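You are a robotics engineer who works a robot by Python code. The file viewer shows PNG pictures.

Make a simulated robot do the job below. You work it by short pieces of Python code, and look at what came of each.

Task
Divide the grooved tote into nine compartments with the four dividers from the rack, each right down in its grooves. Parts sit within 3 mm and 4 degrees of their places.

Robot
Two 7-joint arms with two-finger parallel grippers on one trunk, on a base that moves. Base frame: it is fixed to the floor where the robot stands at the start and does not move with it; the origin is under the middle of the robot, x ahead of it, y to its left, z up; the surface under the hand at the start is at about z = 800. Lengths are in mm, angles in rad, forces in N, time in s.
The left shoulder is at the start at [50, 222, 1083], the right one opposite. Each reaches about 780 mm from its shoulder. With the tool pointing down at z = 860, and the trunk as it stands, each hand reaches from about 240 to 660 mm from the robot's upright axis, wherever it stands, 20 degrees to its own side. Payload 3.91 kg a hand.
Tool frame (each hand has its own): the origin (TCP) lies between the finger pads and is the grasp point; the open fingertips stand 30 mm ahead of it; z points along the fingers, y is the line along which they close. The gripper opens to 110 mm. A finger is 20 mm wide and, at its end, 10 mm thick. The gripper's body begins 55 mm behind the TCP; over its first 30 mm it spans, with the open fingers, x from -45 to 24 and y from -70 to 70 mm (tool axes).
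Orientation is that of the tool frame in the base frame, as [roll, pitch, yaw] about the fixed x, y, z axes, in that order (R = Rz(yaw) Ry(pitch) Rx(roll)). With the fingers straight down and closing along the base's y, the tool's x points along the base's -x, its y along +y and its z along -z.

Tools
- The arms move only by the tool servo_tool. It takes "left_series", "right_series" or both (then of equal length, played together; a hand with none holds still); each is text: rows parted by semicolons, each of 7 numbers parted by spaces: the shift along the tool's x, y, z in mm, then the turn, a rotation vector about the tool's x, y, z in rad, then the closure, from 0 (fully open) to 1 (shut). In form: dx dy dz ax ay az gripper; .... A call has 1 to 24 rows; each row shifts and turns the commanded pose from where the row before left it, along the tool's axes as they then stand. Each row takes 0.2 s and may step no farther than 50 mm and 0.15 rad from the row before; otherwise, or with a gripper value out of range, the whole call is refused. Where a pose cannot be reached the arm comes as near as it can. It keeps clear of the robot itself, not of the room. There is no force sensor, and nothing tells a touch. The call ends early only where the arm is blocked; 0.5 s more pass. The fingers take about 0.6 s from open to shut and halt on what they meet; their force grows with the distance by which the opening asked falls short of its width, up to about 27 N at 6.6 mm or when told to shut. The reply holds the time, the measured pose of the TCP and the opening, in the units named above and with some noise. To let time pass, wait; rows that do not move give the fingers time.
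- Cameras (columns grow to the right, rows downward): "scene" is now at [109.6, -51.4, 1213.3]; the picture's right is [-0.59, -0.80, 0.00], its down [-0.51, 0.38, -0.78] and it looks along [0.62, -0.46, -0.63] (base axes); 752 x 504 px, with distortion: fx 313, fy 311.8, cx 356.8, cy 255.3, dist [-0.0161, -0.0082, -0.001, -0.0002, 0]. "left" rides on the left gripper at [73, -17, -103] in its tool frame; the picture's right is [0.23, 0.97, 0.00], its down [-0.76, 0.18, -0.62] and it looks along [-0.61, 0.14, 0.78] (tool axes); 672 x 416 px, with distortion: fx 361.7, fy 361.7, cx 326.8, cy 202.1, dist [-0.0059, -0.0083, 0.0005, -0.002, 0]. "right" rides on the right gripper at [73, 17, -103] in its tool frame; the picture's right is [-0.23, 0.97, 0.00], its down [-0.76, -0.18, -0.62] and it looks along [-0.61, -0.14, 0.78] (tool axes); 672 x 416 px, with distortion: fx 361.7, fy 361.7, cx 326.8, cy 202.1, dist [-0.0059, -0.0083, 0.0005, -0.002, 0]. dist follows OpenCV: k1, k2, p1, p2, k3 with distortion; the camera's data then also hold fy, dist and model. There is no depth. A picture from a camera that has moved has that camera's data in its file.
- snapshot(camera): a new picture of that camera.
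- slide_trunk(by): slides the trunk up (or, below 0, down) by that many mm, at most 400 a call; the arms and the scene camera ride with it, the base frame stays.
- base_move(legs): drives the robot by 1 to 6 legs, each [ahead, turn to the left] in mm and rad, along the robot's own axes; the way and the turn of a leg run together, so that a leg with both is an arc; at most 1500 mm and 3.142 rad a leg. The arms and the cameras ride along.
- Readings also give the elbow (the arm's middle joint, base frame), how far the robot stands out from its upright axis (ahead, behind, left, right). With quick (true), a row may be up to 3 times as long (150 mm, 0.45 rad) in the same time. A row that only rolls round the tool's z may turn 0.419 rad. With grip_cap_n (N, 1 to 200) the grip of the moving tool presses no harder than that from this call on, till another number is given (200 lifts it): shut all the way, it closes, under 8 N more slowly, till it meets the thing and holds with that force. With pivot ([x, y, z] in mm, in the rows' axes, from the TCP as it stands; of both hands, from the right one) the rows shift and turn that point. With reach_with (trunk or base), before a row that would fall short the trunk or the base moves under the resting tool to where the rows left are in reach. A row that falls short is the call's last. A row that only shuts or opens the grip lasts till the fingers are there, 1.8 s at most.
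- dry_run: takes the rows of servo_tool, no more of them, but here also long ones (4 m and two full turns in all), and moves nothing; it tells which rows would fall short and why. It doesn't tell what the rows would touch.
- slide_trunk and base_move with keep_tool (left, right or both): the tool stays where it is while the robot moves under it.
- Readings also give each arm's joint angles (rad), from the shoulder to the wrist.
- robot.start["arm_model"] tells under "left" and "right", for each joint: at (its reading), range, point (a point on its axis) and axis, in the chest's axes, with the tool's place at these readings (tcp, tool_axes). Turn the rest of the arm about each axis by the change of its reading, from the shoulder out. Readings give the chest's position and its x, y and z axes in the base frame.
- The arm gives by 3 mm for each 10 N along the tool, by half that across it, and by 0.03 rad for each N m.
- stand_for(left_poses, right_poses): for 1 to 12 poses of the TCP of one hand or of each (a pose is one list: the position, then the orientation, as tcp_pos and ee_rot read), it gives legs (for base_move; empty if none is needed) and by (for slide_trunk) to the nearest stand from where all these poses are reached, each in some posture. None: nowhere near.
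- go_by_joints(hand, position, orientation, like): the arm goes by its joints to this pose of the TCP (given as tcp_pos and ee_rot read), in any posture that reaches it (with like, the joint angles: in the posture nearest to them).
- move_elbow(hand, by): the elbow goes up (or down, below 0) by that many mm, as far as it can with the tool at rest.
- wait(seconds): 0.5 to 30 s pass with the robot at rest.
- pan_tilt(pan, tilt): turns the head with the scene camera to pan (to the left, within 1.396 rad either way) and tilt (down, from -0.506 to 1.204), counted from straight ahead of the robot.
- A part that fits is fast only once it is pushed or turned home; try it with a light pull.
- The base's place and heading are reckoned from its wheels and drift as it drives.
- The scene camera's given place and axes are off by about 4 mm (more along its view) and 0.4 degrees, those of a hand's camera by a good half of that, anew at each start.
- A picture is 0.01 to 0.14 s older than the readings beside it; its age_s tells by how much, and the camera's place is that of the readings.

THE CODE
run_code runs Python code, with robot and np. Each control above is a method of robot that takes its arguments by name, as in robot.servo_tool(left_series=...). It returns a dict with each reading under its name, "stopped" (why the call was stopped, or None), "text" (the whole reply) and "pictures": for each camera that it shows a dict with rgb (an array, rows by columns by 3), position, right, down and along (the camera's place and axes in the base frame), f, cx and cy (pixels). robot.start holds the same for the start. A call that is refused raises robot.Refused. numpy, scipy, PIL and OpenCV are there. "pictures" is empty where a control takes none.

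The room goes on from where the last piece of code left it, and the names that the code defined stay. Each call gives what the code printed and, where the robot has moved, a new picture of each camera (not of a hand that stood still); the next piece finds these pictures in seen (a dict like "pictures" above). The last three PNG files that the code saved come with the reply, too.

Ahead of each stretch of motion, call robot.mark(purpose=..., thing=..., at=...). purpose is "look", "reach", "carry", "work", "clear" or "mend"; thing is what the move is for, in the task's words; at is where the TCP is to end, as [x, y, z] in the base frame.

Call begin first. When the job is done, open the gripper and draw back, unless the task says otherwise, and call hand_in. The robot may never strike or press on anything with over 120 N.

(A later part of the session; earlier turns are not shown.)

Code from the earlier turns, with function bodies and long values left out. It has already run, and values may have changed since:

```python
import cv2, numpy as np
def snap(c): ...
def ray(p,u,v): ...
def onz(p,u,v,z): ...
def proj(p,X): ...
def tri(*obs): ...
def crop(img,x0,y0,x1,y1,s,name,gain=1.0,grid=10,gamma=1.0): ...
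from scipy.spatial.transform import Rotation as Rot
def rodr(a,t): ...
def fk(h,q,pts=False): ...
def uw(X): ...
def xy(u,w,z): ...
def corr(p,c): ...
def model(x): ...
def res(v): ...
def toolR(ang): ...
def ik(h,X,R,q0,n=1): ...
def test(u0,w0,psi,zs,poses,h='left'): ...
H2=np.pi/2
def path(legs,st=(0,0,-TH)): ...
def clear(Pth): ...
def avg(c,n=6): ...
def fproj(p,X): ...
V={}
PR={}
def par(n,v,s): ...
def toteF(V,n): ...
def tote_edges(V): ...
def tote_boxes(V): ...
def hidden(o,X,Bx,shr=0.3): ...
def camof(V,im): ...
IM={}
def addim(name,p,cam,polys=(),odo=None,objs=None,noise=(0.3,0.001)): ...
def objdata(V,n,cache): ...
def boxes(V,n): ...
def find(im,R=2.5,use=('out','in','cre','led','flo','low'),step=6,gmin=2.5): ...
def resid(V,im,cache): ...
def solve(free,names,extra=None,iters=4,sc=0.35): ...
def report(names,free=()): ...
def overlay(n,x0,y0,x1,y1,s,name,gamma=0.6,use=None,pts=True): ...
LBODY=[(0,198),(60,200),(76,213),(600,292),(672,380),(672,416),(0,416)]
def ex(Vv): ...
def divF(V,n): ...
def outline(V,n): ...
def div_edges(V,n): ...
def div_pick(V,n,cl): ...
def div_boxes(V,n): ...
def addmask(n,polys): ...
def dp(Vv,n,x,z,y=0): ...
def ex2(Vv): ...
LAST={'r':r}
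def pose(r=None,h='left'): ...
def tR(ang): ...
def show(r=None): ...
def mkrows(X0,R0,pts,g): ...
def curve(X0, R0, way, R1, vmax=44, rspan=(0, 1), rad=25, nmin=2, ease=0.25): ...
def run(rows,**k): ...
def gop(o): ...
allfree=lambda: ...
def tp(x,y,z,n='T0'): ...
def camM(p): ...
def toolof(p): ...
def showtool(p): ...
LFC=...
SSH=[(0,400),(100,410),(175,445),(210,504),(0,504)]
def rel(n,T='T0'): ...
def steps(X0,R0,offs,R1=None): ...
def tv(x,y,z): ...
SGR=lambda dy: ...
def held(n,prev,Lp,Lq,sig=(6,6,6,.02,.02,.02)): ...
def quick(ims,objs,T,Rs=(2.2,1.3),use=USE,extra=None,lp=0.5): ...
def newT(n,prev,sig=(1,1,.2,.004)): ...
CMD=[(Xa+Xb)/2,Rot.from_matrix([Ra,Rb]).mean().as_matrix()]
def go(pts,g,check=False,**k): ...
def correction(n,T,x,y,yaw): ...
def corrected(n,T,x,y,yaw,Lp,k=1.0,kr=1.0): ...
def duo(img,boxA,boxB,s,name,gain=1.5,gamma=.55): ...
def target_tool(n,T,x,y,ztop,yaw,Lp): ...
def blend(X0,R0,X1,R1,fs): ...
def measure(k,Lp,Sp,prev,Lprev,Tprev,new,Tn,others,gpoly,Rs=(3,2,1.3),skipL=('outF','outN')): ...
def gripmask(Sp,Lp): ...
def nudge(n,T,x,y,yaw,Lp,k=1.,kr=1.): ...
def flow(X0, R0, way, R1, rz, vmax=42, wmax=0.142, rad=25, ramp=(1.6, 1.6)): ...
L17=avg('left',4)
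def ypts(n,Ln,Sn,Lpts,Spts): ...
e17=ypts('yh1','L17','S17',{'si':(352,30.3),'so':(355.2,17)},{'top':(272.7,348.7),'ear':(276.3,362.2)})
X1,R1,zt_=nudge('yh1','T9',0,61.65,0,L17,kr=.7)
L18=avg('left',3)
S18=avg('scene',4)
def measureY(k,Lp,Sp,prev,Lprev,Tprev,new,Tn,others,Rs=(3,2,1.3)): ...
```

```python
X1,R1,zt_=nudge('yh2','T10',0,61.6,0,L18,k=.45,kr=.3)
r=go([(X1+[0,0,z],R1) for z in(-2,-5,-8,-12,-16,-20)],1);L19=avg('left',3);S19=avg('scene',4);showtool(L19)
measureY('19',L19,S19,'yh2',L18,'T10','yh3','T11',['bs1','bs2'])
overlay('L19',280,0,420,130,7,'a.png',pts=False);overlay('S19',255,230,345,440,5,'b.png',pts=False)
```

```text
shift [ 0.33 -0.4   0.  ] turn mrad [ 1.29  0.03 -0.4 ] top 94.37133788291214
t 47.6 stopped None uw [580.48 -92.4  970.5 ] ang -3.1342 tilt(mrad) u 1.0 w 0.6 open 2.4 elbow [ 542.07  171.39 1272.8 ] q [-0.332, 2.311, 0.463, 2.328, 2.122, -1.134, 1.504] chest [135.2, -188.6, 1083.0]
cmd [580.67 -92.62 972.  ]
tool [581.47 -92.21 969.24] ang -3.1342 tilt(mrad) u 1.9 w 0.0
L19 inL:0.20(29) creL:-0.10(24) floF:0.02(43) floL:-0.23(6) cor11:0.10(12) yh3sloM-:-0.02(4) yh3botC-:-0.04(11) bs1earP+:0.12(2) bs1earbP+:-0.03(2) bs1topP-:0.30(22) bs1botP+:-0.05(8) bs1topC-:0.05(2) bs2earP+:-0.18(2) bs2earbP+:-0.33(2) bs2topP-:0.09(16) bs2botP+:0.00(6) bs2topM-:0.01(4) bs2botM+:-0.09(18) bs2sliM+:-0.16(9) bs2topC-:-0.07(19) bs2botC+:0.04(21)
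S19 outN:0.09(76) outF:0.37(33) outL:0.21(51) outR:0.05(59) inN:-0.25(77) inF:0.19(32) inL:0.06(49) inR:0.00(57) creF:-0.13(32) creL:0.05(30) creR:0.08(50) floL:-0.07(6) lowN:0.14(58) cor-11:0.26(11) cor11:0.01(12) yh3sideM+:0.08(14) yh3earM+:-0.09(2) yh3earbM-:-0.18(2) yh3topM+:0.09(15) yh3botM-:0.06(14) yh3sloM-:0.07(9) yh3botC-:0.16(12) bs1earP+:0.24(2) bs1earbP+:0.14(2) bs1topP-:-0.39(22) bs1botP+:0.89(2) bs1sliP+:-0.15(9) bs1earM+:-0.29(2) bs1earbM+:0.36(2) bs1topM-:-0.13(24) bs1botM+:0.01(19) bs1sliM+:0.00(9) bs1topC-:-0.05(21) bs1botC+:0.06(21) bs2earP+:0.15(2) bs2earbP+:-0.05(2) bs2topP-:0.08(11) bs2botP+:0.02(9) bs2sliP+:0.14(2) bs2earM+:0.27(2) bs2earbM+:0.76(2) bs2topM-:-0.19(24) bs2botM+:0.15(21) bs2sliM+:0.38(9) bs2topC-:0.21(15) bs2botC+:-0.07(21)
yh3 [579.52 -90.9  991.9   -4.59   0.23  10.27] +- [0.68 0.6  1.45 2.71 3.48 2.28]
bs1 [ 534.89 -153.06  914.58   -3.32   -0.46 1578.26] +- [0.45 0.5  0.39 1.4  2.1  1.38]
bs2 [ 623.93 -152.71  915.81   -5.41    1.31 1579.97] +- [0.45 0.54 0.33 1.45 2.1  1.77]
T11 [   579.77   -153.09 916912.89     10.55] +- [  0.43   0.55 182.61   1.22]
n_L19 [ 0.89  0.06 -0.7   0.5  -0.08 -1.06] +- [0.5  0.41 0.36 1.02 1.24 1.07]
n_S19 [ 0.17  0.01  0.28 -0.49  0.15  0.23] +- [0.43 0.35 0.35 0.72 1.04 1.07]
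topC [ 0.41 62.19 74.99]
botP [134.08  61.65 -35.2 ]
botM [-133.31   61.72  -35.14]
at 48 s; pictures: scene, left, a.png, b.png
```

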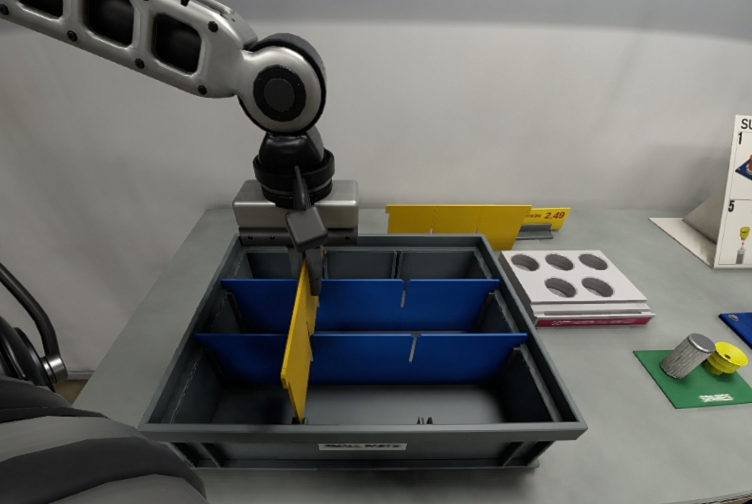

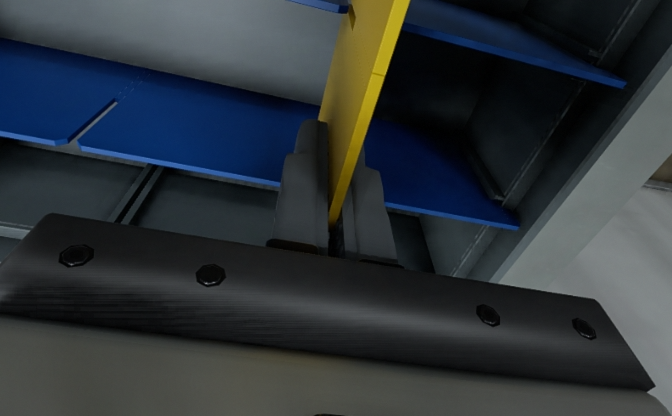

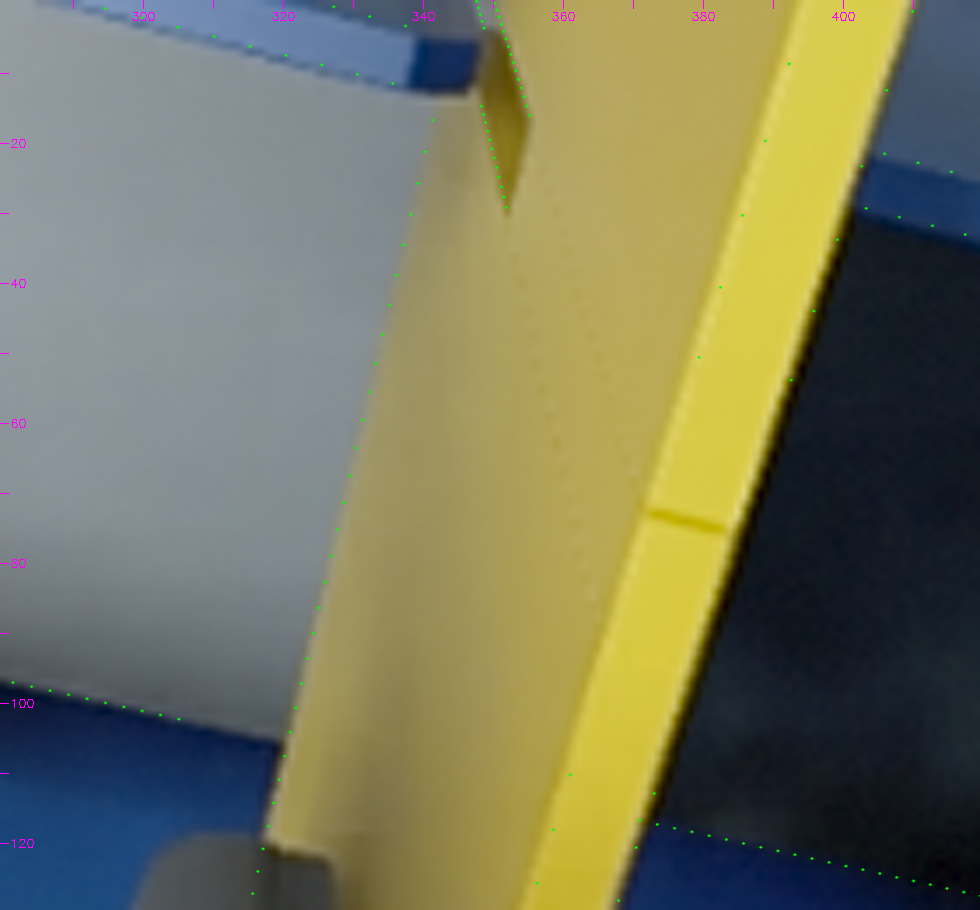

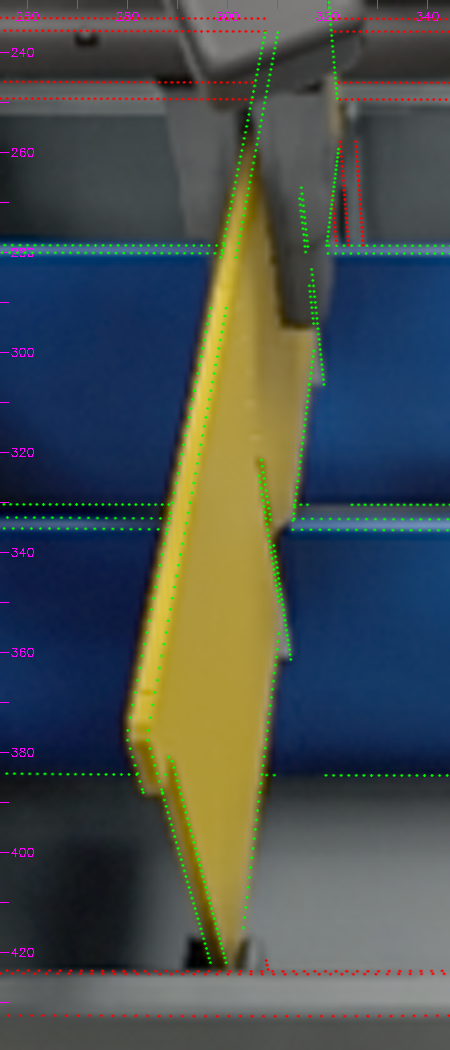

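```python
X1,R1,zt_=nudge('yh3','T11',0,61.6,0,L19,k=.4,kr=.3)
r=go([(X1+[0,0,z],R1) for z in(-7,-15,-21,-27,-36,-50,-64,-74,-80.5)],1);L20=avg('left',3);S20=avg('scene',4);showtool(L20)
measureY('20',L20,S20,'yh3',L19,'T11','yh4','T12',['bs1','bs2'])
overlay('L20',200,0,672,280,3,'a.png',pts=False);overlay('S20',180,220,560,440,3.5,'b.png',pts=False)
```

```text
shift [-0.16 -0.2   0.  ] turn mrad [ 1.38 -0.06  0.08] top 74.98685006170967
t 49.9 stopped None uw [580.29 -91.94 889.6 ] ang -3.1352 tilt(mrad) u 2.0 w 4.6 open 2.4 elbow [ 582.34  140.86 1253.3 ] q [-0.59, 2.332, 0.417, 2.37, 1.831, -0.939, 1.667] chest [135.2, -188.5, 1083.3]
cmd [580.51 -92.82 891.5 ]
tool [580.65 -91.12 890.46] ang -3.1376 tilt(mrad) u 2.3 w 5.4
L20 inL:0.06(3) creL:0.05(5) floL:-0.44(12) yh4sloM-:-0.00(4) yh4botC-:-0.00(4) bs1topP-:0.01(15) bs1botP+:0.12(15) bs1sliP+:0.01(9) bs1topC-:-0.04(13) bs2botP+:-0.02(7) bs2botM+:-0.06(7) bs2sliM+:-0.15(2) bs2botC+:-0.03(20)
S20 outN:0.05(77) outF:-0.23(34) outL:0.19(48) outR:0.09(59) inN:-0.22(77) inF:0.17(33) inL:0.10(44) inR:-0.05(57) creF:-0.07(32) creL:-0.04(24) creR:0.17(50) floL:-0.10(6) lowN:0.02(59) cor-11:0.23(12) yh4topM+:-0.03(14) yh4botM-:0.03(9) yh4sloM-:0.11(9) bs1earP+:0.23(2) bs1earbP+:0.24(2) bs1topP-:0.05(18) bs1botP+:-0.29(10) bs1sliP+:-0.07(3) bs1earM+:-0.44(2) bs1earbM+:0.29(2) bs1topM-:-0.05(24) bs1botM+:-0.13(19) bs1sliM+:0.05(9) bs1topC-:0.06(14) bs1botC+:-0.29(21) bs2earP+:-0.07(2) bs2earbP+:0.01(2) bs2botP+:-0.13(4) bs2earM+:0.26(2) bs2earbM+:0.29(2) bs2topM-:0.10(24) bs2botM+:-0.13(21) bs2sliM+:0.31(9) bs2topC-:0.14(6) bs2botC+:0.29(15)
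yh4 [578.76 -91.65 914.31   6.53  -0.3    4.7 ] +- [0.78 0.7  2.69 3.53 3.95 3.7 ]
bs1 [ 534.56 -152.86  914.65   -0.39    0.35 1581.1 ] +- [0.48 0.5  0.44 1.77 2.42 1.61]
bs2 [ 623.15 -152.52  915.71   -6.09    1.46 1582.76] +- [0.52 0.58 0.42 2.52 2.78 2.2 ]
T12 [   579.86   -152.74 916921.4       9.52] +- [  0.43   0.54 182.78   1.34]
n_L20 [-0.09 -0.22  0.08  0.28 -0.17 -1.28] +- [0.51 0.39 0.35 1.3  1.41 1.15]
n_S20 [-0.05  0.02  0.25 -0.43  0.13  0.88] +- [0.43 0.35 0.35 0.77 1.08 1.07]
topC [-0.52 61.09 -2.61]
botP [ 133.21   61.16 -112.73]
botM [-134.17   62.45 -112.81]
at 50 s; pictures: scene, left, a.png, b.png
```

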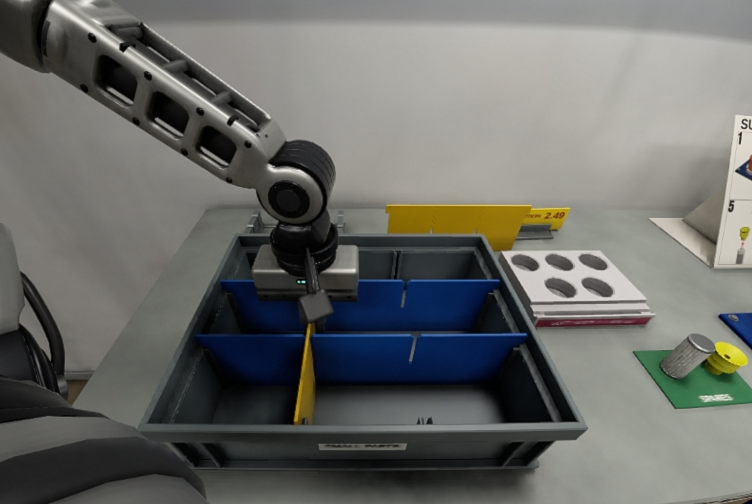

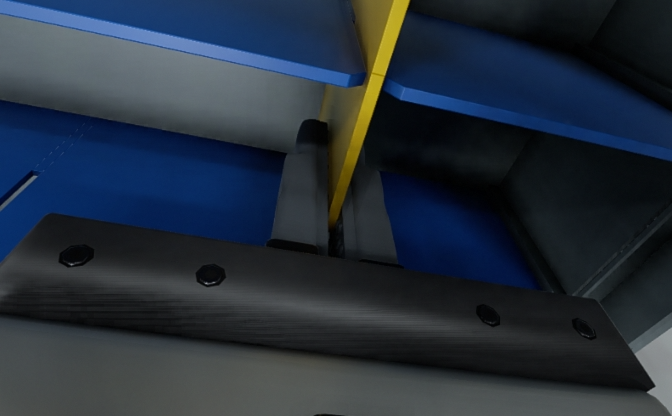

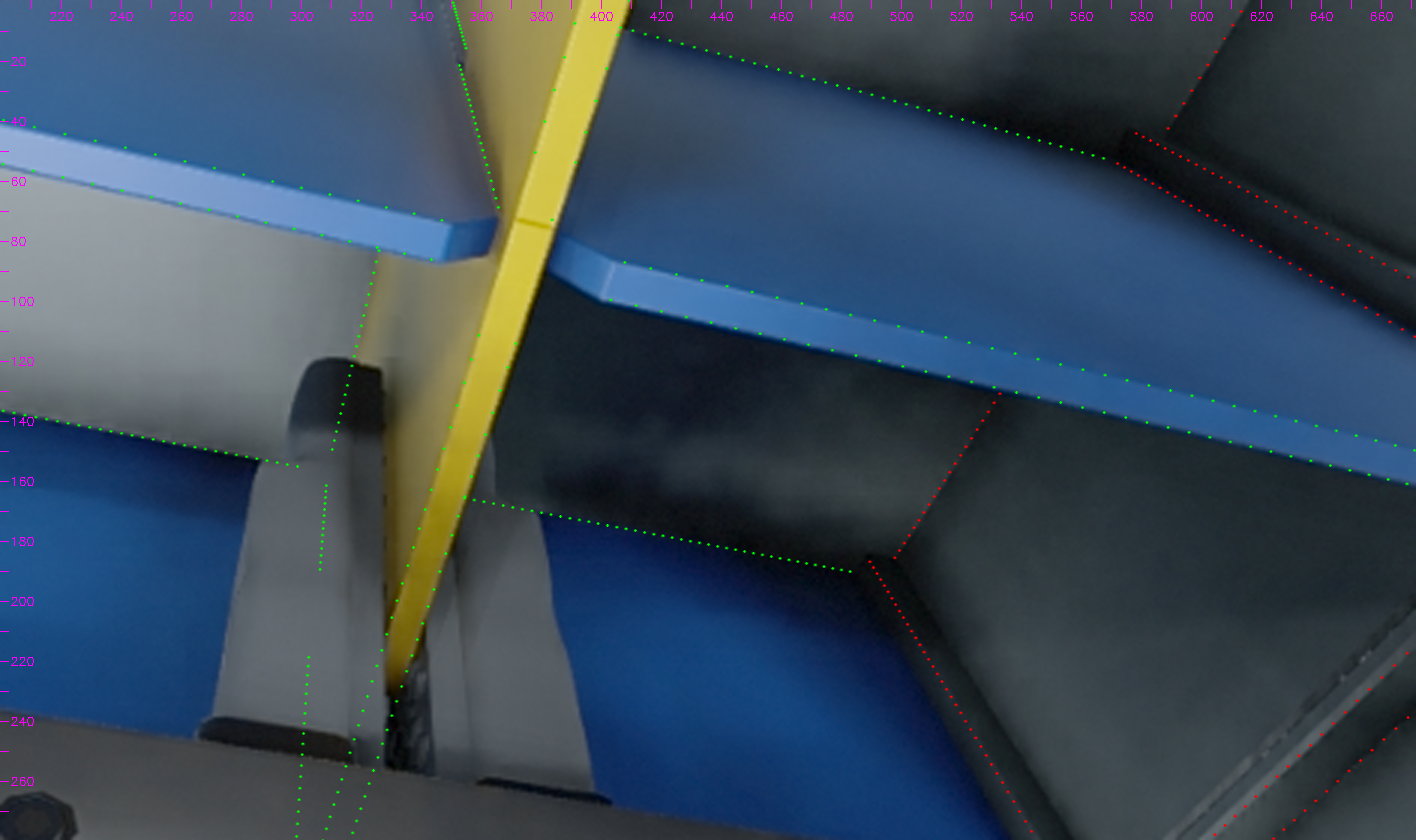

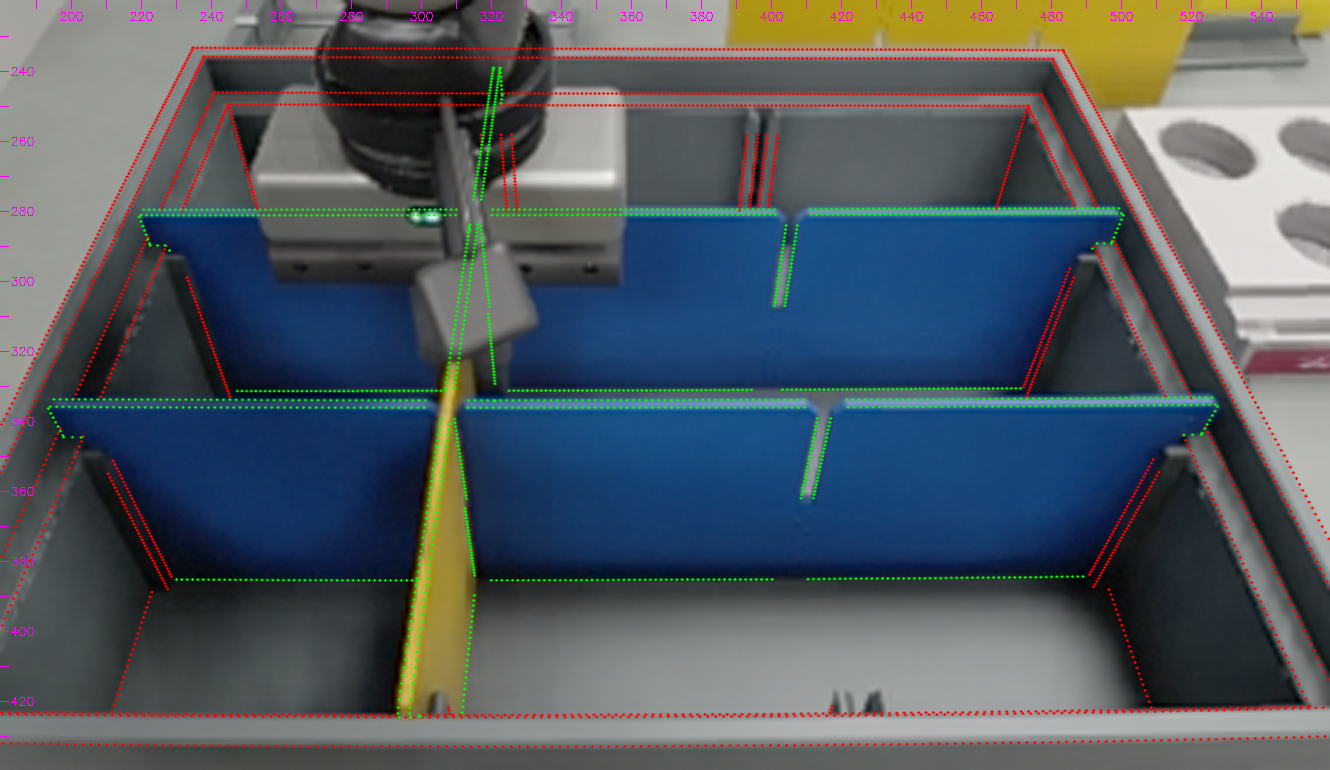

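```python
X0,R0_=CMD
robot.mark(purpose="clear",thing="first short divider",at=list(X0+[0,0,90]))
pts_=[(X0+[0,0,-3],R0_),(X0+[0,0,-3],R0_),(X0+[0,0,-1.5],R0_),(X0+[0,0,-1.5],R0_)]+[(X0+[0,0,z],R0_) for z in(18,50,78,90)]
r=go(pts_,[1,1]+[gop(26)]*6,check=True);L21=avg('left',3);S21=avg('scene',4);showtool(L21);Xb0,Rb0=pose()
y=V['y2'];robot.mark(purpose="reach",thing="second short divider",at=list(xy(y[0],y[1],y[2]-22)))
r=robot.base_move(legs=[[0,-0.255]]);LAST['r']=r;print(r['text']);show(r)
L22=avg('left',3);S22=avg('scene',4);showtool(L22)
```

```text
every row is in reach
t 52.0 stopped None uw [578.6  -92.82 980.5 ] ang -3.1352 tilt(mrad) u 2.0 w 4.6 open 25.6 elbow [ 545.6   175.79 1268.  ] q [-0.346, 2.281, 0.524, 2.316, 2.128, -1.197, 1.518] chest [135.2, -188.6, 1083.3]
cmd [580.51 -92.82 981.5 ]
tool [579.13 -93.15 979.5 ] ang -3.1363 tilt(mrad) u 2.7 w 6.0
time_s: 53.4
left_tcp_pos: [464.5, -388.4, 980.1]
left_ee_rot: [3.135, 0.003, 2.52]
left_opening: 25.6
left_joint angles: [-0.347, 2.285, 0.525, 2.314, 2.129, -1.197, 1.517]
left_elbow: [594.4, -148.8, 1265.6]
right_tcp_pos: [-135.4, -599.5, 1076.6]
right_ee_rot: [3.141, 0.0, 1.95]
right_opening: 110.0
right_joint angles: [0.386, 1.765, 0.162, 2.005, -1.145, 1.976, -2.642]
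right_elbow: [-326.1, -418.8, 1146.1]
trunk travel left (down, up): [-325.0, 157.0]
robot x, y, heading: [133.5, -188.2, -1.195]
stands out: [358.0, 293.0, 512.0, 580.0]
chest position: [135.2, -188.5, 1083.3]
chest axes: [[0.3679, -0.9299, 0.0001], [0.9299, 0.3679, -0.0001], [0.0, 0.0001, 1.0]]
head pan, tilt: [0.571, 0.681]
t 53.4 stopped None uw [ 574.86 -190.13  980.1 ] ang 2.8970 tilt(mrad) u 4.5 w 5.7 open 25.6 elbow [ 607.44   80.46 1265.6 ] q [-0.347, 2.285, 0.525, 2.314, 2.129, -1.197, 1.517] chest [135.2, -188.5, 1083.3]
tool [ 576.15 -188.94  980.54] ang 2.8955 tilt(mrad) u 4.6 w 5.2
at 53 s; pictures: scene, right, left
```

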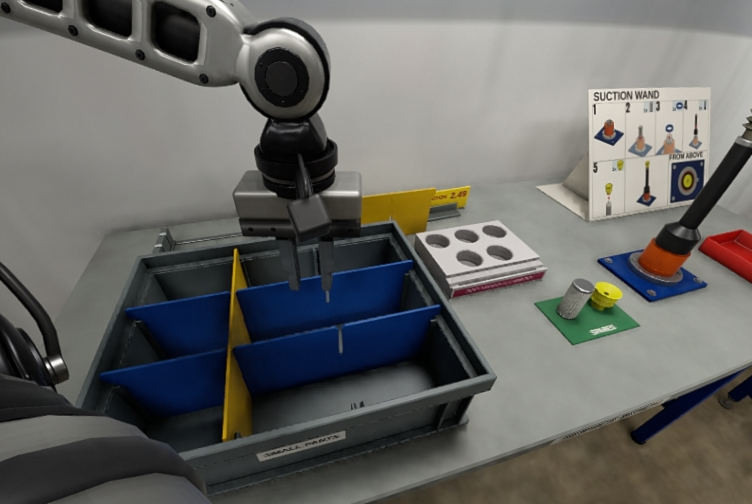

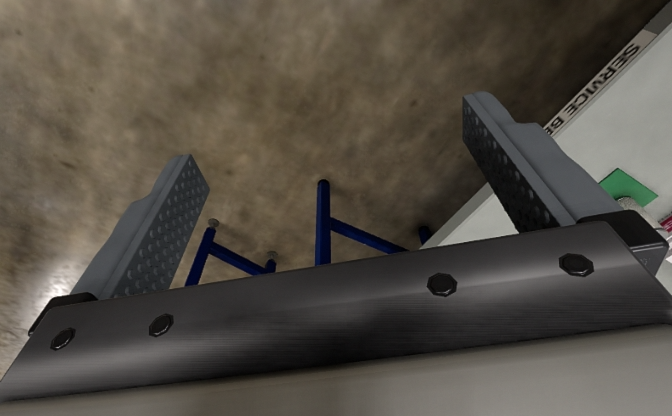

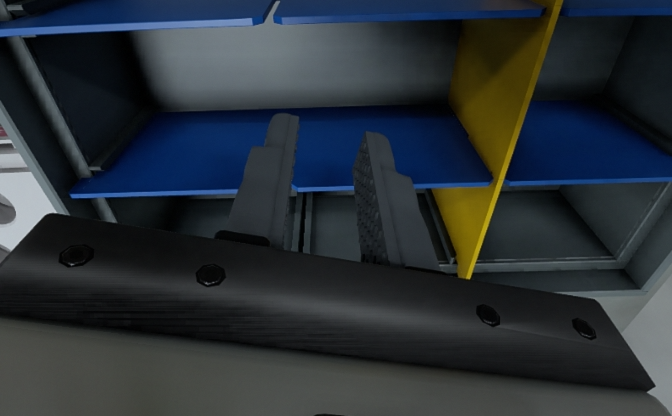

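```python
LF26=[[(212,240),(225,228),(250,147),(263,143),(268,115),(298,112),(299,140),(287,250)],[(362,131),(388,133),(397,172),(412,178),(445,275),(360,262),(354,175)]]
par('T13',V['T12'].copy(),[4,4,.3,.015])
for n_,x_ in(('bs1',-44.7),('bs2',44.9)):
    c=uw(tp(x_,.2,-2.5,'T12'));par(n_,[*c,0,0,H2+V['T12'][3]],[4,4,2,.008,.006,.015])
par('ys1',[*uw(tp(0,61.55,-2.5,'T12')),0,0,V['T12'][3]],[4,4,2,.008,.006,.015])
par('y2b',V['y2']*[1,1,1,0,0,1],[5,5,.5,.003,.002,.015])
addim('L22',L22,'left',[LBODY]+LF26,objs=['T13','bs1','bs2','ys1'],noise=(.9,.002));IM['L22']['skip']={'outL','outR','outF'}
addim('S22',S22,'scene',[SSH,[(0,270),(70,330),(70,410),(0,410)],[(412,232),(500,218),(550,268),(450,300)],[(275,230),(336,230),(336,294),(286,294)]]+gripmask(S22,L22)[1:],objs=['T13','bs1','bs2','ys1','y2b'],noise=(.5,.0015))
quick(['L22','S22'],['bs1','bs2','ys1','y2b'],'T13',Rs=(3.5,2,1.3))
for n_ in('bs1','bs2','ys1'):rel(n_,'T13')
overlay('S22',70,180,520,490,3,'a.png');overlay('L22',0,0,672,300,2.2,'b.png')
```

```text
L22 inF:0.10(5) inL:0.05(7) inR:-0.09(11) creF:0.05(20) creL:0.07(12) creR:0.22(18) floF:-0.02(28) floL:-0.15(13) cor11:0.17(18) bs1topP-:0.03(8) bs1topM-:0.28(22) bs1sliM+:0.07(4) bs1topC-:0.09(21) bs2topP-:-0.07(19) bs2botP+:-0.05(9) bs2sliP+:-0.12(9) bs2earM+:-0.06(2) bs2earbM+:0.10(2) bs2topM-:-0.05(20) bs2botM+:-0.14(21) bs2topC-:-0.01(13) bs2botC+:0.03(21) ys1topP+:0.01(14) ys1sliP-:-0.10(9) ys1topC+:0.02(15) ys1botC-:0.09(12)
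S22 outN:-0.00(53) outF:0.32(28) outL:0.24(46) outR:0.01(49) inN:-0.24(58) inF:-0.02(32) inL:0.11(45) inR:-0.09(57) creF:0.13(33) creL:0.00(28) creR:0.02(51) lowN:0.14(49) cor-11:0.58(6) cor11:0.01(13) bs1earP+:0.25(2) bs1earbP+:-0.10(2) bs1topP-:-0.00(24) bs1botP+:0.07(14) bs1sliP+:-0.14(9) bs1earM+:-0.28(2) bs1earbM+:0.14(2) bs1topM-:-0.05(24) bs1botM+:-0.10(15) bs1sliM+:-0.02(9) bs1topC-:0.12(21) bs1botC+:-0.16(12) bs2earP+:0.32(2) bs2earbP+:0.65(2) bs2topP-:0.06(24) bs2botP+:-0.66(16) bs2sliP+:0.10(9) bs2earM+:0.06(2) bs2earbM+:0.45(2) bs2topM-:-0.25(21) bs2botM+:0.35(21) bs2topC-:0.10(10) bs2botC+:-0.29(21) ys1earP-:-0.08(2) ys1earbP-:0.08(2) ys1topP+:-0.18(17) ys1sliP-:0.08(9) ys1topM+:0.03(17) ys1botM-:0.21(8) ys1sloM-:0.32(9) ys1topC+:-0.09(15) y2bsideM+:0.06(14) y2bearM+:-0.05(2) y2bearbM+:0.02(2) y2btopM-:0.09(17) y2bbotM+:-0.83(2) y2btopC-:0.02(2)
bs1 [ 534.6  -152.83  915.08    1.66    1.5  1584.28] +- [0.49 0.54 0.4  2.02 2.41 1.55]
bs2 [ 623.99 -152.65  915.22   -1.15   -1.04 1585.35] +- [0.5  0.61 0.34 1.48 2.32 1.99]
ys1 [578.28 -90.89 914.34  -1.34   1.49   9.45] +- [0.7  0.6  0.66 1.8  4.09 2.02]
y2b [ 838.07 -339.63  907.18   -0.68   -0.32 1586.18] +- [1.58 1.22 0.49 2.95 1.95 9.63]
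T13 [ 580.02 -152.73  916.98   11.41] +- [0.47 0.61 0.25 1.34]
n_L22 [-0.54 -0.39 -0.27  1.17 -2.54 -0.59] +- [0.54 0.45 0.36 0.93 1.11 1.09]
n_S22 [-0.19  0.03  0.2  -0.39 -0.69 -0.34] +- [0.44 0.38 0.39 0.82 1.08 1.07]
topC [-45.42   0.41  -1.9 ]
botP [ -45.98  183.27 -112.33]
botM [ -45.22 -182.77 -111.79]
topC [43.96 -0.42 -1.76]
botP [  43.51  182.71 -111.73]
botM [  44.66 -183.33 -112.11]
topC [-1.04 61.85 -2.63]
botP [ 132.49   61.44 -112.99]
botM [-134.9    61.97 -112.59]
at 53 s; pictures: a.png, b.png
```

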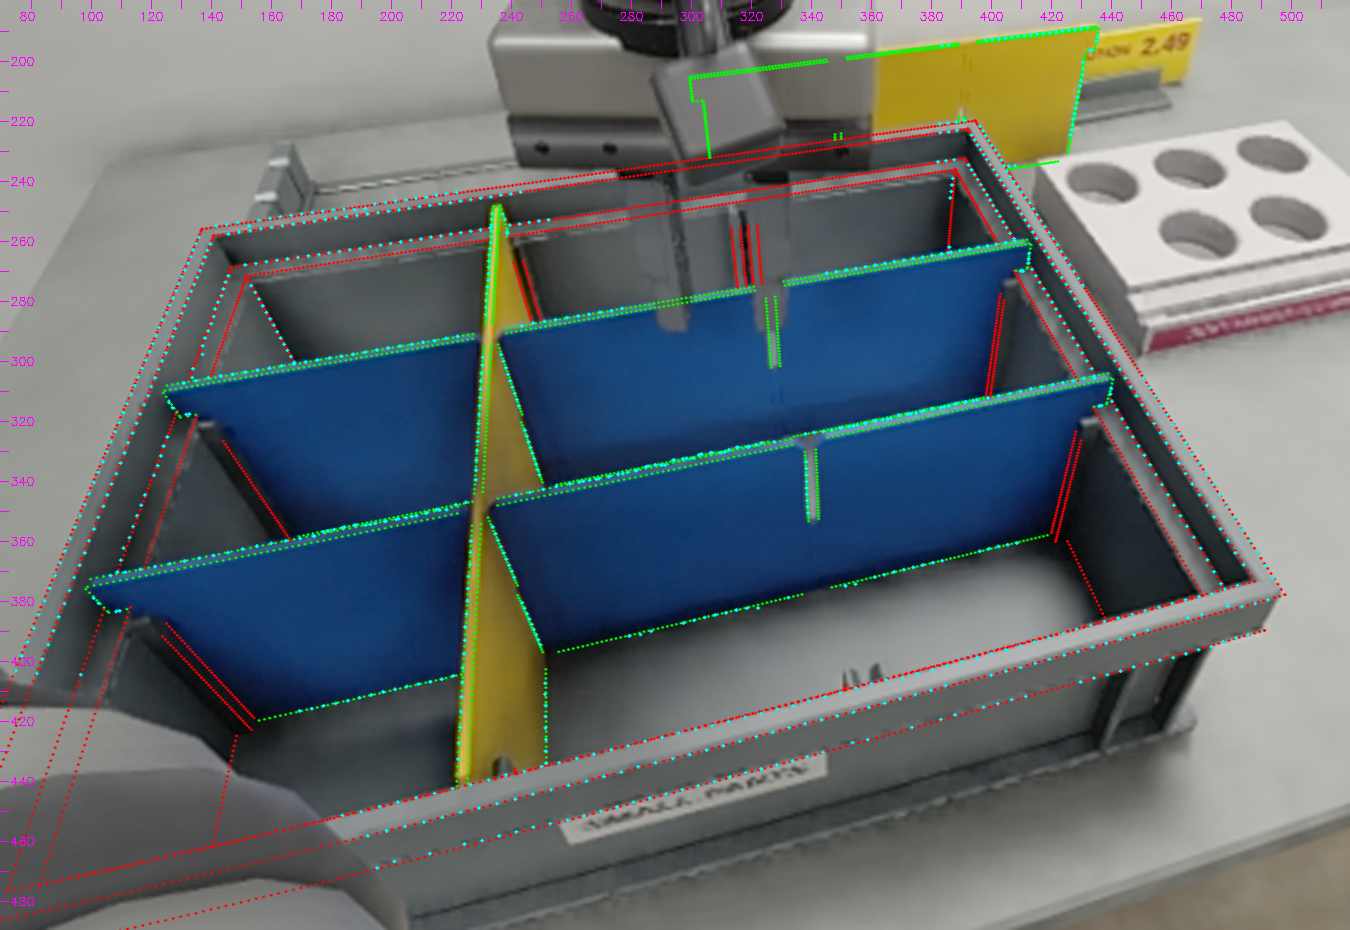

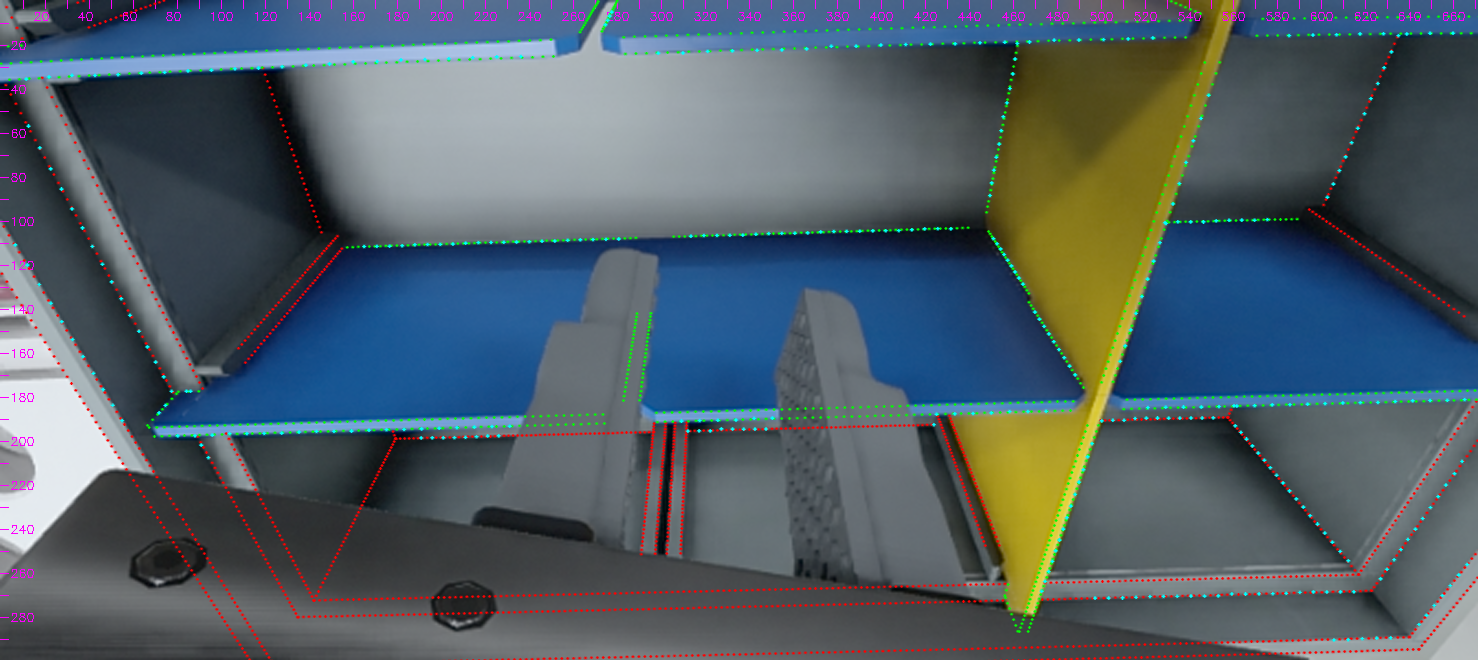

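```python
Rz_=Rot.from_euler('z',-0.2538).as_matrix();c_=np.array([135.2,-188.5,0])
CMD[0]=Rz_@(CMD[0]-c_)+c_;CMD[1]=Rz_@CMD[1];print(uw(CMD[0]))
tgt=xy(838,-340.5,907.3-22);Rt=tR(1.587);hov=np.r_[tgt[:2],953]
pts_=flow(CMD[0],CMD[1],[np.r_[tgt[:2],980],hov],Rt,rz=(0,6),rad=[26]);n=len(pts_);print(n)
rows=mkrows(CMD[0],CMD[1],pts_+[(np.r_[tgt[:2],920],Rt),(tgt,Rt)]+[(np.r_[tgt[:2],z],Rt) for z in(930,975,1020,1045)],gop(34));print(robot.dry_run(left_series=rows)['text'])
```

```text
[ 576.36 -190.63  981.5 ]
11
left hand would fall short: row 10, 12, 13, 16, 17 (row 10: joint 1, 2 at its end (1 is at the shoulder); short by 24.0 mm and 0.105 rad; another posture of the arm reaches the last pose; with reach_with the robot looks for a place from which the rows are in reach)
at 53 s; pictures: scene
```

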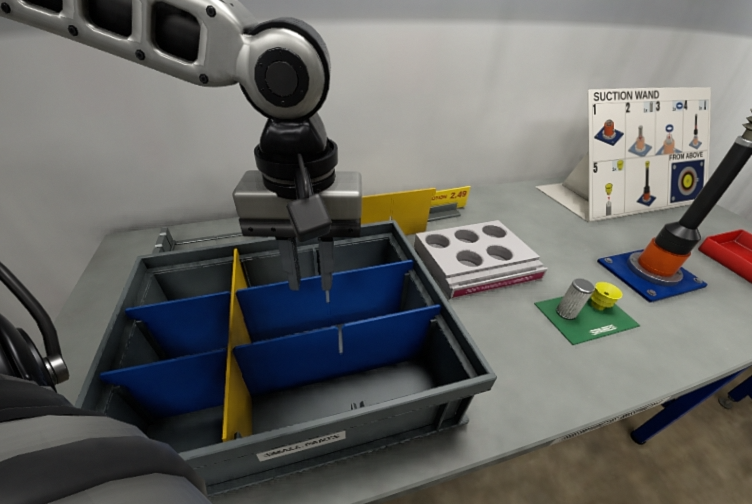

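```python
r=LAST['r'];CH=np.array(r['chest position']);CR=np.array(r['chest axes']).T;print(CR)
if CR[1,0]>0:CR=CR.T
qn=np.array(r['left_joint angles']);x_,R_=fk('left',qn);print(uw(CH+CR@x_))
def ikw(X,R,q0):return ik('left',CR.T@(X-CH),CR.T@R,np.array(q0,float))
for zs,ze in((981,1030),(1025,1025)):
    qs,e0=ikw(np.r_[CMD[0][:2],zs],CMD[1],qn);qe,e1=ikw(np.r_[tgt[:2],ze],Rt,[1.85,.5,-1.6,.8,1.6,-1.8,-.6]);print(qs,e0,qe,e1)
    for f in np.linspace(0,1,11):
        x_,R_,Pp,_=fk('left',qs+(qe-qs)*f,True);print(round(f,1),uw(CH+CR@x_),'tilt',round(np.degrees(np.arccos(min(1,-(CR@R_)[2,2])))),'elbow',uw(CH+CR@Pp[3]),'wrist',uw(CH+CR@Pp[5]))
for n_,X_,R2 in(('pick',tgt,Rt),('lift',np.r_[tgt[:2],1000],Rt),('lift',np.r_[tgt[:2],1030],Rt),('hover',tp(0,-61.5,95,'T13'),tR(np.pi)),('place',tp(0,-61.5,-25,'T13'),tR(np.pi))):
    qe2,e1=ikw(X_,R2,qe);_,_,Pp,_=fk('left',qe2,True);print(n_,qe2,round(e1,4),uw(CH+CR@Pp[3]),np.linalg.norm(Pp[5]-Pp[1]))
```

```text
[[ 0.37  0.93  0.  ]
 [-0.93  0.37  0.  ]
 [ 0.   -0.    1.  ]]
[ 574.57 -191.17  980.99]
[-0.35  2.28  0.52  2.31  2.13 -1.2   1.51] 8.264536851215427e-08 [ 1.82  0.46 -1.59  0.58  1.62 -1.81 -0.61] 4.027115481843365e-06
0.0 [ 576.39 -190.63  980.99] tilt 0 elbow [ 609.36   78.64 1266.58] wrist [ 576.17 -191.72 1170.98]
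0.1 [ 658.51 -176.14 1013.33] tilt 9 elbow [ 603.35  135.71 1234.35] wrist [ 652.35 -146.82 1200.96]
0.2 [ 725.65 -144.4  1023.08] tilt 17 elbow [ 602.56  173.38 1187.07] wrist [ 719.03  -90.16 1205.05]
0.3 [ 774.81 -117.81 1005.97] tilt 23 elbow [ 609.27  187.56 1133.22] wrist [ 774.96  -43.96 1181.03]
0.4 [ 806.72 -113.4   970.44] tilt 28 elbow [ 623.54  177.35 1082.39] wrist [ 820.54  -26.04 1138.59]
0.5 [ 823.67 -136.35  931.57] tilt 31 elbow [ 643.1   145.09 1043.62] wrist [ 855.53  -43.7  1094.36]
0.6 [ 829.2  -180.27  903.55] tilt 32 elbow [ 663.82   95.92 1023.85] wrist [ 878.62  -92.59 1064.69]
0.7 [ 828.56 -232.67  895.33] tilt 30 elbow [ 680.44   36.89 1026.66] wrist [ 888.55 -160.32 1060.46]
0.8 [ 828.08 -281.5   911.41] tilt 23 elbow [ 687.61  -24.28 1051.87] wrist [ 885.13 -232.08 1085.77]
0.9 [ 831.99 -318.87  955.08] tilt 13 elbow [ 680.9   -80.42 1095.64] wrist [ 868.7  -295.13 1139.98]
1.0 [ 838.04 -340.51 1029.98] tilt 0 elbow [ 657.57 -125.93 1151.31] wrist [ 838.03 -340.53 1219.98]
[-0.26  2.28  0.58  2.24  2.24 -1.33  1.46] 1.1774408469340077e-06 [ 1.81  0.47 -1.59  0.6   1.62 -1.8  -0.6 ] 3.434717128496074e-06
0.0 [ 576.39 -190.63 1024.99] tilt 0 elbow [ 598.38   90.14 1273.27] wrist [ 576.17 -191.72 1214.98]
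0.1 [ 653.53 -172.04 1055.46] tilt 10 elbow [ 595.29  143.88 1237.32] wrist [ 651.81 -139.16 1242.58]
0.2 [ 718.72 -139.26 1061.41] tilt 19 elbow [ 597.62  178.21 1188.35] wrist [ 718.9   -78.33 1241.38]
0.3 [ 768.47 -113.5  1040.23] tilt 26 elbow [ 607.04  189.68 1134.47] wrist [ 776.19  -31.28 1211.34]
0.4 [ 802.24 -110.5  1000.88] tilt 31 elbow [ 623.22  177.74 1084.62] wrist [ 823.41  -14.69 1163.58]
0.5 [ 821.04 -134.64  958.19] tilt 34 elbow [ 643.77  144.85 1047.08] wrist [ 859.49  -34.54 1115.04]
0.6 [ 827.56 -179.24  925.72] tilt 35 elbow [ 664.67   96.   1028.02] wrist [ 882.65  -85.55 1081.56]
0.7 [ 826.93 -231.89  912.02] tilt 32 elbow [ 681.03   37.82 1030.58] wrist [ 891.63 -154.97 1073.26]
0.8 [ 826.01 -280.74  921.46] tilt 25 elbow [ 687.95  -22.45 1054.41] wrist [ 886.67 -228.14 1093.66]
0.9 [ 830.06 -318.2   957.62] tilt 14 elbow [ 681.44  -78.1  1095.87] wrist [ 868.9  -292.76 1141.86]
1.0 [ 838.04 -340.51 1024.98] tilt 0 elbow [ 659.07 -123.9  1148.8 ] wrist [ 838.03 -340.53 1214.98]
pick [ 1.57  0.57 -1.62  0.79  1.6  -1.54 -0.52] 0.0 [ 674.88 -102.5  1083.05] 555.8003627826696
lift [ 1.77  0.51 -1.59  0.67  1.62 -1.75 -0.57] 0.0 [ 665.12 -115.64 1136.47] 565.8924714512423
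lift [ 1.82  0.46 -1.59  0.58  1.62 -1.81 -0.61] 0.0 [ 657.56 -125.93 1151.32] 572.3072153581334
hover [ 2.09  1.06 -1.71  2.19  1.96 -1.68  1.96] 0.0 [ 671.08   57.05 1162.23] 302.87377755870625
place [ 1.65  1.11 -1.67  2.29  1.58 -1.53  2.  ] 0.0 [ 682.11   55.81 1093.82] 278.65553625352726
at 53 s; pictures: none, as the robot has not moved
```

```python
GP=np.array([[a,b,c] for a,b,c in[(10,30,30),(-10,30,30),(10,-30,30),(-10,-30,30),(24,70,-55),(24,-70,-55),(-45,70,-55),(-45,-70,-55),(105,-17,-80)]])
def evalpath(qs,qe):
    zs=[];Xs=[];ti=[]
    for f in np.linspace(0,1,21):
        x_,R_=fk('left',qs+(qe-qs)*f);X=CH+CR@x_;Rw=CR@R_;Xs.append(X);zs.append((GP@Rw.T+X)[:,2].min());ti.append(np.degrees(np.arccos(min(1,-Rw[2,2]))))
    Xs=np.array(Xs);d=Xs[-1]-Xs[0];t=np.clip((Xs-Xs[0])@d/(d@d),0,1);dev=np.linalg.norm(Xs-Xs[0]-np.outer(t,d),axis=1).max()
    return min(zs),Xs[:,2].min(),dev,max(ti),np.linalg.norm(np.diff(Xs,axis=0),axis=1).sum(),Xs
out=[]
for u_ in(620,680,740,790):
  for w_ in(-190,-250,-310):
    for z_ in(1000,1040,1080):
      for ang in(1.587,2.3):
        for like in([1.7,.8,-1.5,1.5,1.7,-1.8,0],[2.3,.8,-1.8,1.5,2.1,-1.6,0],[1.3,.8,-1.0,1.5,1.7,-1.9,0],[2.8,.8,-2.4,1.5,2.1,-1.4,0]):
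            qe,e1=ikw(xy(u_,w_,z_),tR(ang),like)
            if e1>2e-3:continue
            m=evalpath(qn,qe);out.append((m[4]+np.linalg.norm(xy(u_,w_,z_)-hov),u_,w_,z_,ang,qe,m[:5]))
good=[o for o in out if o[6][0]>945 and o[6][2]<190];good.sort(key=lambda o:o[0])
print(len(out),len(good))
for o in good[:12]:print(round(o[0]),o[1:5],o[5],np.array(o[6]))
```

```text
288 96
458 (680, -190, 1000, 2.3) [ 1.47  1.17 -1.07  1.97  1.7  -1.96  0.79] [945.43 980.58  81.5   11.33 234.62]
458 (680, -190, 1000, 1.587) [ 1.47  1.17 -1.07  1.97  1.7  -1.96  0.08] [945.33 980.58  81.5   11.33 234.62]
468 (620, -190, 1000, 2.3) [ 1.45  1.14 -1.03  2.17  1.79 -1.96  1.03] [945.24 980.99  78.98  12.1  198.65]
468 (620, -190, 1000, 1.587) [ 1.45  1.14 -1.03  2.17  1.79 -1.96  0.31] [945.3  980.99  78.98  12.1  198.65]
478 (680, -190, 1040, 2.3) [ 1.78  1.16 -1.32  1.91  1.81 -1.96  0.78] [950.75 980.99  85.87  15.65 242.9 ]
478 (680, -190, 1040, 1.587) [ 1.78  1.16 -1.32  1.91  1.81 -1.96  0.07] [950.75 980.99  85.87  15.65 242.9 ]
479 (680, -190, 1040, 1.587) [ 1.84  1.17 -1.39  1.91  1.83 -1.93  0.06] [950.75 980.99  85.98  16.35 243.67]
479 (680, -190, 1040, 2.3) [ 1.87  1.17 -1.43  1.91  1.83 -1.92  0.77] [950.75 980.99  86.    16.77 244.16]
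483 (620, -190, 1040, 2.3) [ 1.75  1.14 -1.23  2.1   1.91 -1.96  1.02] [950.75 980.99  83.7   16.41 204.33]
483 (620, -190, 1040, 1.587) [ 1.75  1.14 -1.23  2.1   1.91 -1.96  0.31] [950.75 980.99  83.7   16.41 204.34]
485 (620, -190, 1040, 1.587) [ 1.87  1.15 -1.37  2.1   1.93 -1.91  0.29] [950.75 980.99  83.49  17.84 206.42]
486 (620, -190, 1040, 2.3) [ 1.92  1.15 -1.43  2.1   1.94 -1.89  0.99] [950.75 980.99  83.57  18.43 207.33]
at 53 s; pictures: none, as the robot has not moved
```

```python
Xs=xy(585,-195,1012);Rs=tR(2.75)
qs,_=ikw(Xs,Rs,qn);Xe=xy(715,-255,1035);Re=tR(2.0);qe,e1=ikw(Xe,Re,[1.85,1.0,-1.45,1.7,1.8,-1.9,.3]);m=evalpath(qs,qe);print(qs,qe,e1,np.array(m[:5]))
assert m[0]>960 and m[1]>990
robot.mark(purpose="reach",thing="second short divider",at=list(tgt))
r=go(blend(CMD[0],CMD[1],Xs,Rs,[.45,1]),gop(34),check=True)
m=evalpath(np.array(r['left_joint angles']),qe);print(np.array(m[:5]));assert m[0]>955
r=robot.go_by_joints(hand='left',position=list(Xe),orientation=list(Rot.from_matrix(Re).as_euler('xyz')),like=list(qe));LAST['r']=r;print(r['text']);show(r)
CMD[0],CMD[1]=Xe,Re
pts_=flow(CMD[0],CMD[1],[np.r_[tgt[:2],985],hov],Rt,rz=(0,10),rad=[26]);print(len(pts_))
r=go(pts_,gop(34),check=True);L23=avg('left',3);S23=avg('scene',4);showtool(L23)
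addim('L23',L23,'left',[LBODY],objs=['T13','y2b'],noise=(.9,.002));overlay('L23',0,0,672,300,2,'a.png')
```

```text
[-0.32  2.26  0.58  2.23  2.19 -1.31  1.32] [ 1.84  0.96 -1.47  1.63  1.75 -1.88  0.39] 5.13155869155455e-07 [949.55 988.44 123.41  22.41 327.16]
Traceback (most recent call last):
  File "code53", line 4, in <module>
    assert m[0]>960 and m[1]>990
           ^^^^^^^^^^^^^^^^^^^^^
AssertionError
at 53 s; pictures: none, as the robot has not moved
```

```python
Xe=xy(680,-220,1045);Re=tR(2.1);qe,e1=ikw(Xe,Re,[1.9,1.1,-1.45,1.8,1.8,-1.9,.5]);m=evalpath(qs,qe);print(qs,qe,e1,np.array(m[:5]))
assert m[0]>960 and m[1]>990
robot.mark(purpose="reach",thing="second short divider",at=list(tgt))
r=go(blend(CMD[0],CMD[1],Xs,Rs,[.45,1]),gop(34),check=True)
m=evalpath(np.array(r['left_joint angles']),qe);print(np.array(m[:5]));assert m[0]>950
r=robot.go_by_joints(hand='left',position=list(Xe),orientation=list(Rot.from_matrix(Re).as_euler('xyz')),like=list(qe));LAST['r']=r;print(r['text']);show(r)
CMD[0],CMD[1]=Xe,Re
pts_=flow(CMD[0],CMD[1],[np.r_[tgt[:2],985],hov],Rt,rz=(0,10),rad=[26]);print(len(pts_))
r=go(pts_,gop(34),check=True);L23=avg('left',3);S23=avg('scene',4);showtool(L23)
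addim('L23',L23,'left',[LBODY],objs=['T13','y2b'],noise=(.9,.002));overlay('L23',0,0,672,300,2,'a.png')
```

```text
[-0.32  2.26  0.58  2.23  2.19 -1.31  1.32] [ 1.89  1.07 -1.46  1.83  1.83 -1.9   0.59] 5.684793585025345e-07 [ 965.26 1004.05  106.1    20.26  270.38]
every row is in reach
t 54.2 stopped None uw [ 581.92 -194.65 1011.8 ] ang 2.7480 tilt(mrad) u 3.5 w -2.1 open 33.8 elbow [ 605.52   85.3  1267.1 ] q [-0.314, 2.262, 0.583, 2.243, 2.192, -1.302, 1.325] chest [135.1, -188.6, 1083.3]
cmd [ 585. -195. 1012.]
[ 965.98 1004.75  105.23   20.3   270.01]
time_s: 58.9
left_tcp_pos: [551.1, -456.0, 1044.3]
left_ee_rot: [-3.141, 0.004, 1.726]
left_opening: 33.8
left_joint angles: [1.883, 1.072, -1.459, 1.84, 1.827, -1.895, 0.597]
left_elbow: [649.7, -199.4, 1136.7]
right_tcp_pos: [-135.6, -599.6, 1076.3]
right_ee_rot: [3.141, -0.001, 1.949]
right_opening: 110.0
right_joint angles: [0.403, 1.752, 0.141, 2.012, -1.155, 1.977, -2.637]
right_elbow: [-329.1, -419.8, 1147.6]
trunk travel left (down, up): [-325.0, 157.0]
robot x, y, heading: [133.4, -188.2, -1.195]
stands out: [449.0, 293.0, 539.0, 580.0]
chest position: [136.1, -188.1, 1086.7]
chest axes: [[0.3675, -0.93, -0.0001], [0.93, 0.3675, -0.0001], [0.0001, -0.0001, 1.0]]
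head pan, tilt: [0.571, 0.681]
t 58.9 stopped None uw [ 680.26 -221.1  1044.3 ] ang 2.1030 tilt(mrad) u 1.5 w -3.7 open 33.8 elbow [ 677.48   53.77 1136.7 ] q [1.883, 1.072, -1.459, 1.84, 1.827, -1.895, 0.597] chest [136.1, -188.1, 1086.7]
7
every row is in reach
t 60.8 stopped None uw [ 839.47 -340.7   951.8 ] ang 1.5840 tilt(mrad) u -0.6 w -2.0 open 33.8 elbow [ 671.68 -106.52 1108.4 ] q [1.658, 0.55, -1.527, 0.75, 1.559, -1.684, -0.536] chest [136.0, -188.1, 1087.0]
cmd [ 838.  -340.5  953. ]
tool [ 839.3  -339.16  950.8 ] ang 1.5858 tilt(mrad) u -0.9 w -1.6
at 61 s; pictures: scene, left, a.png
```

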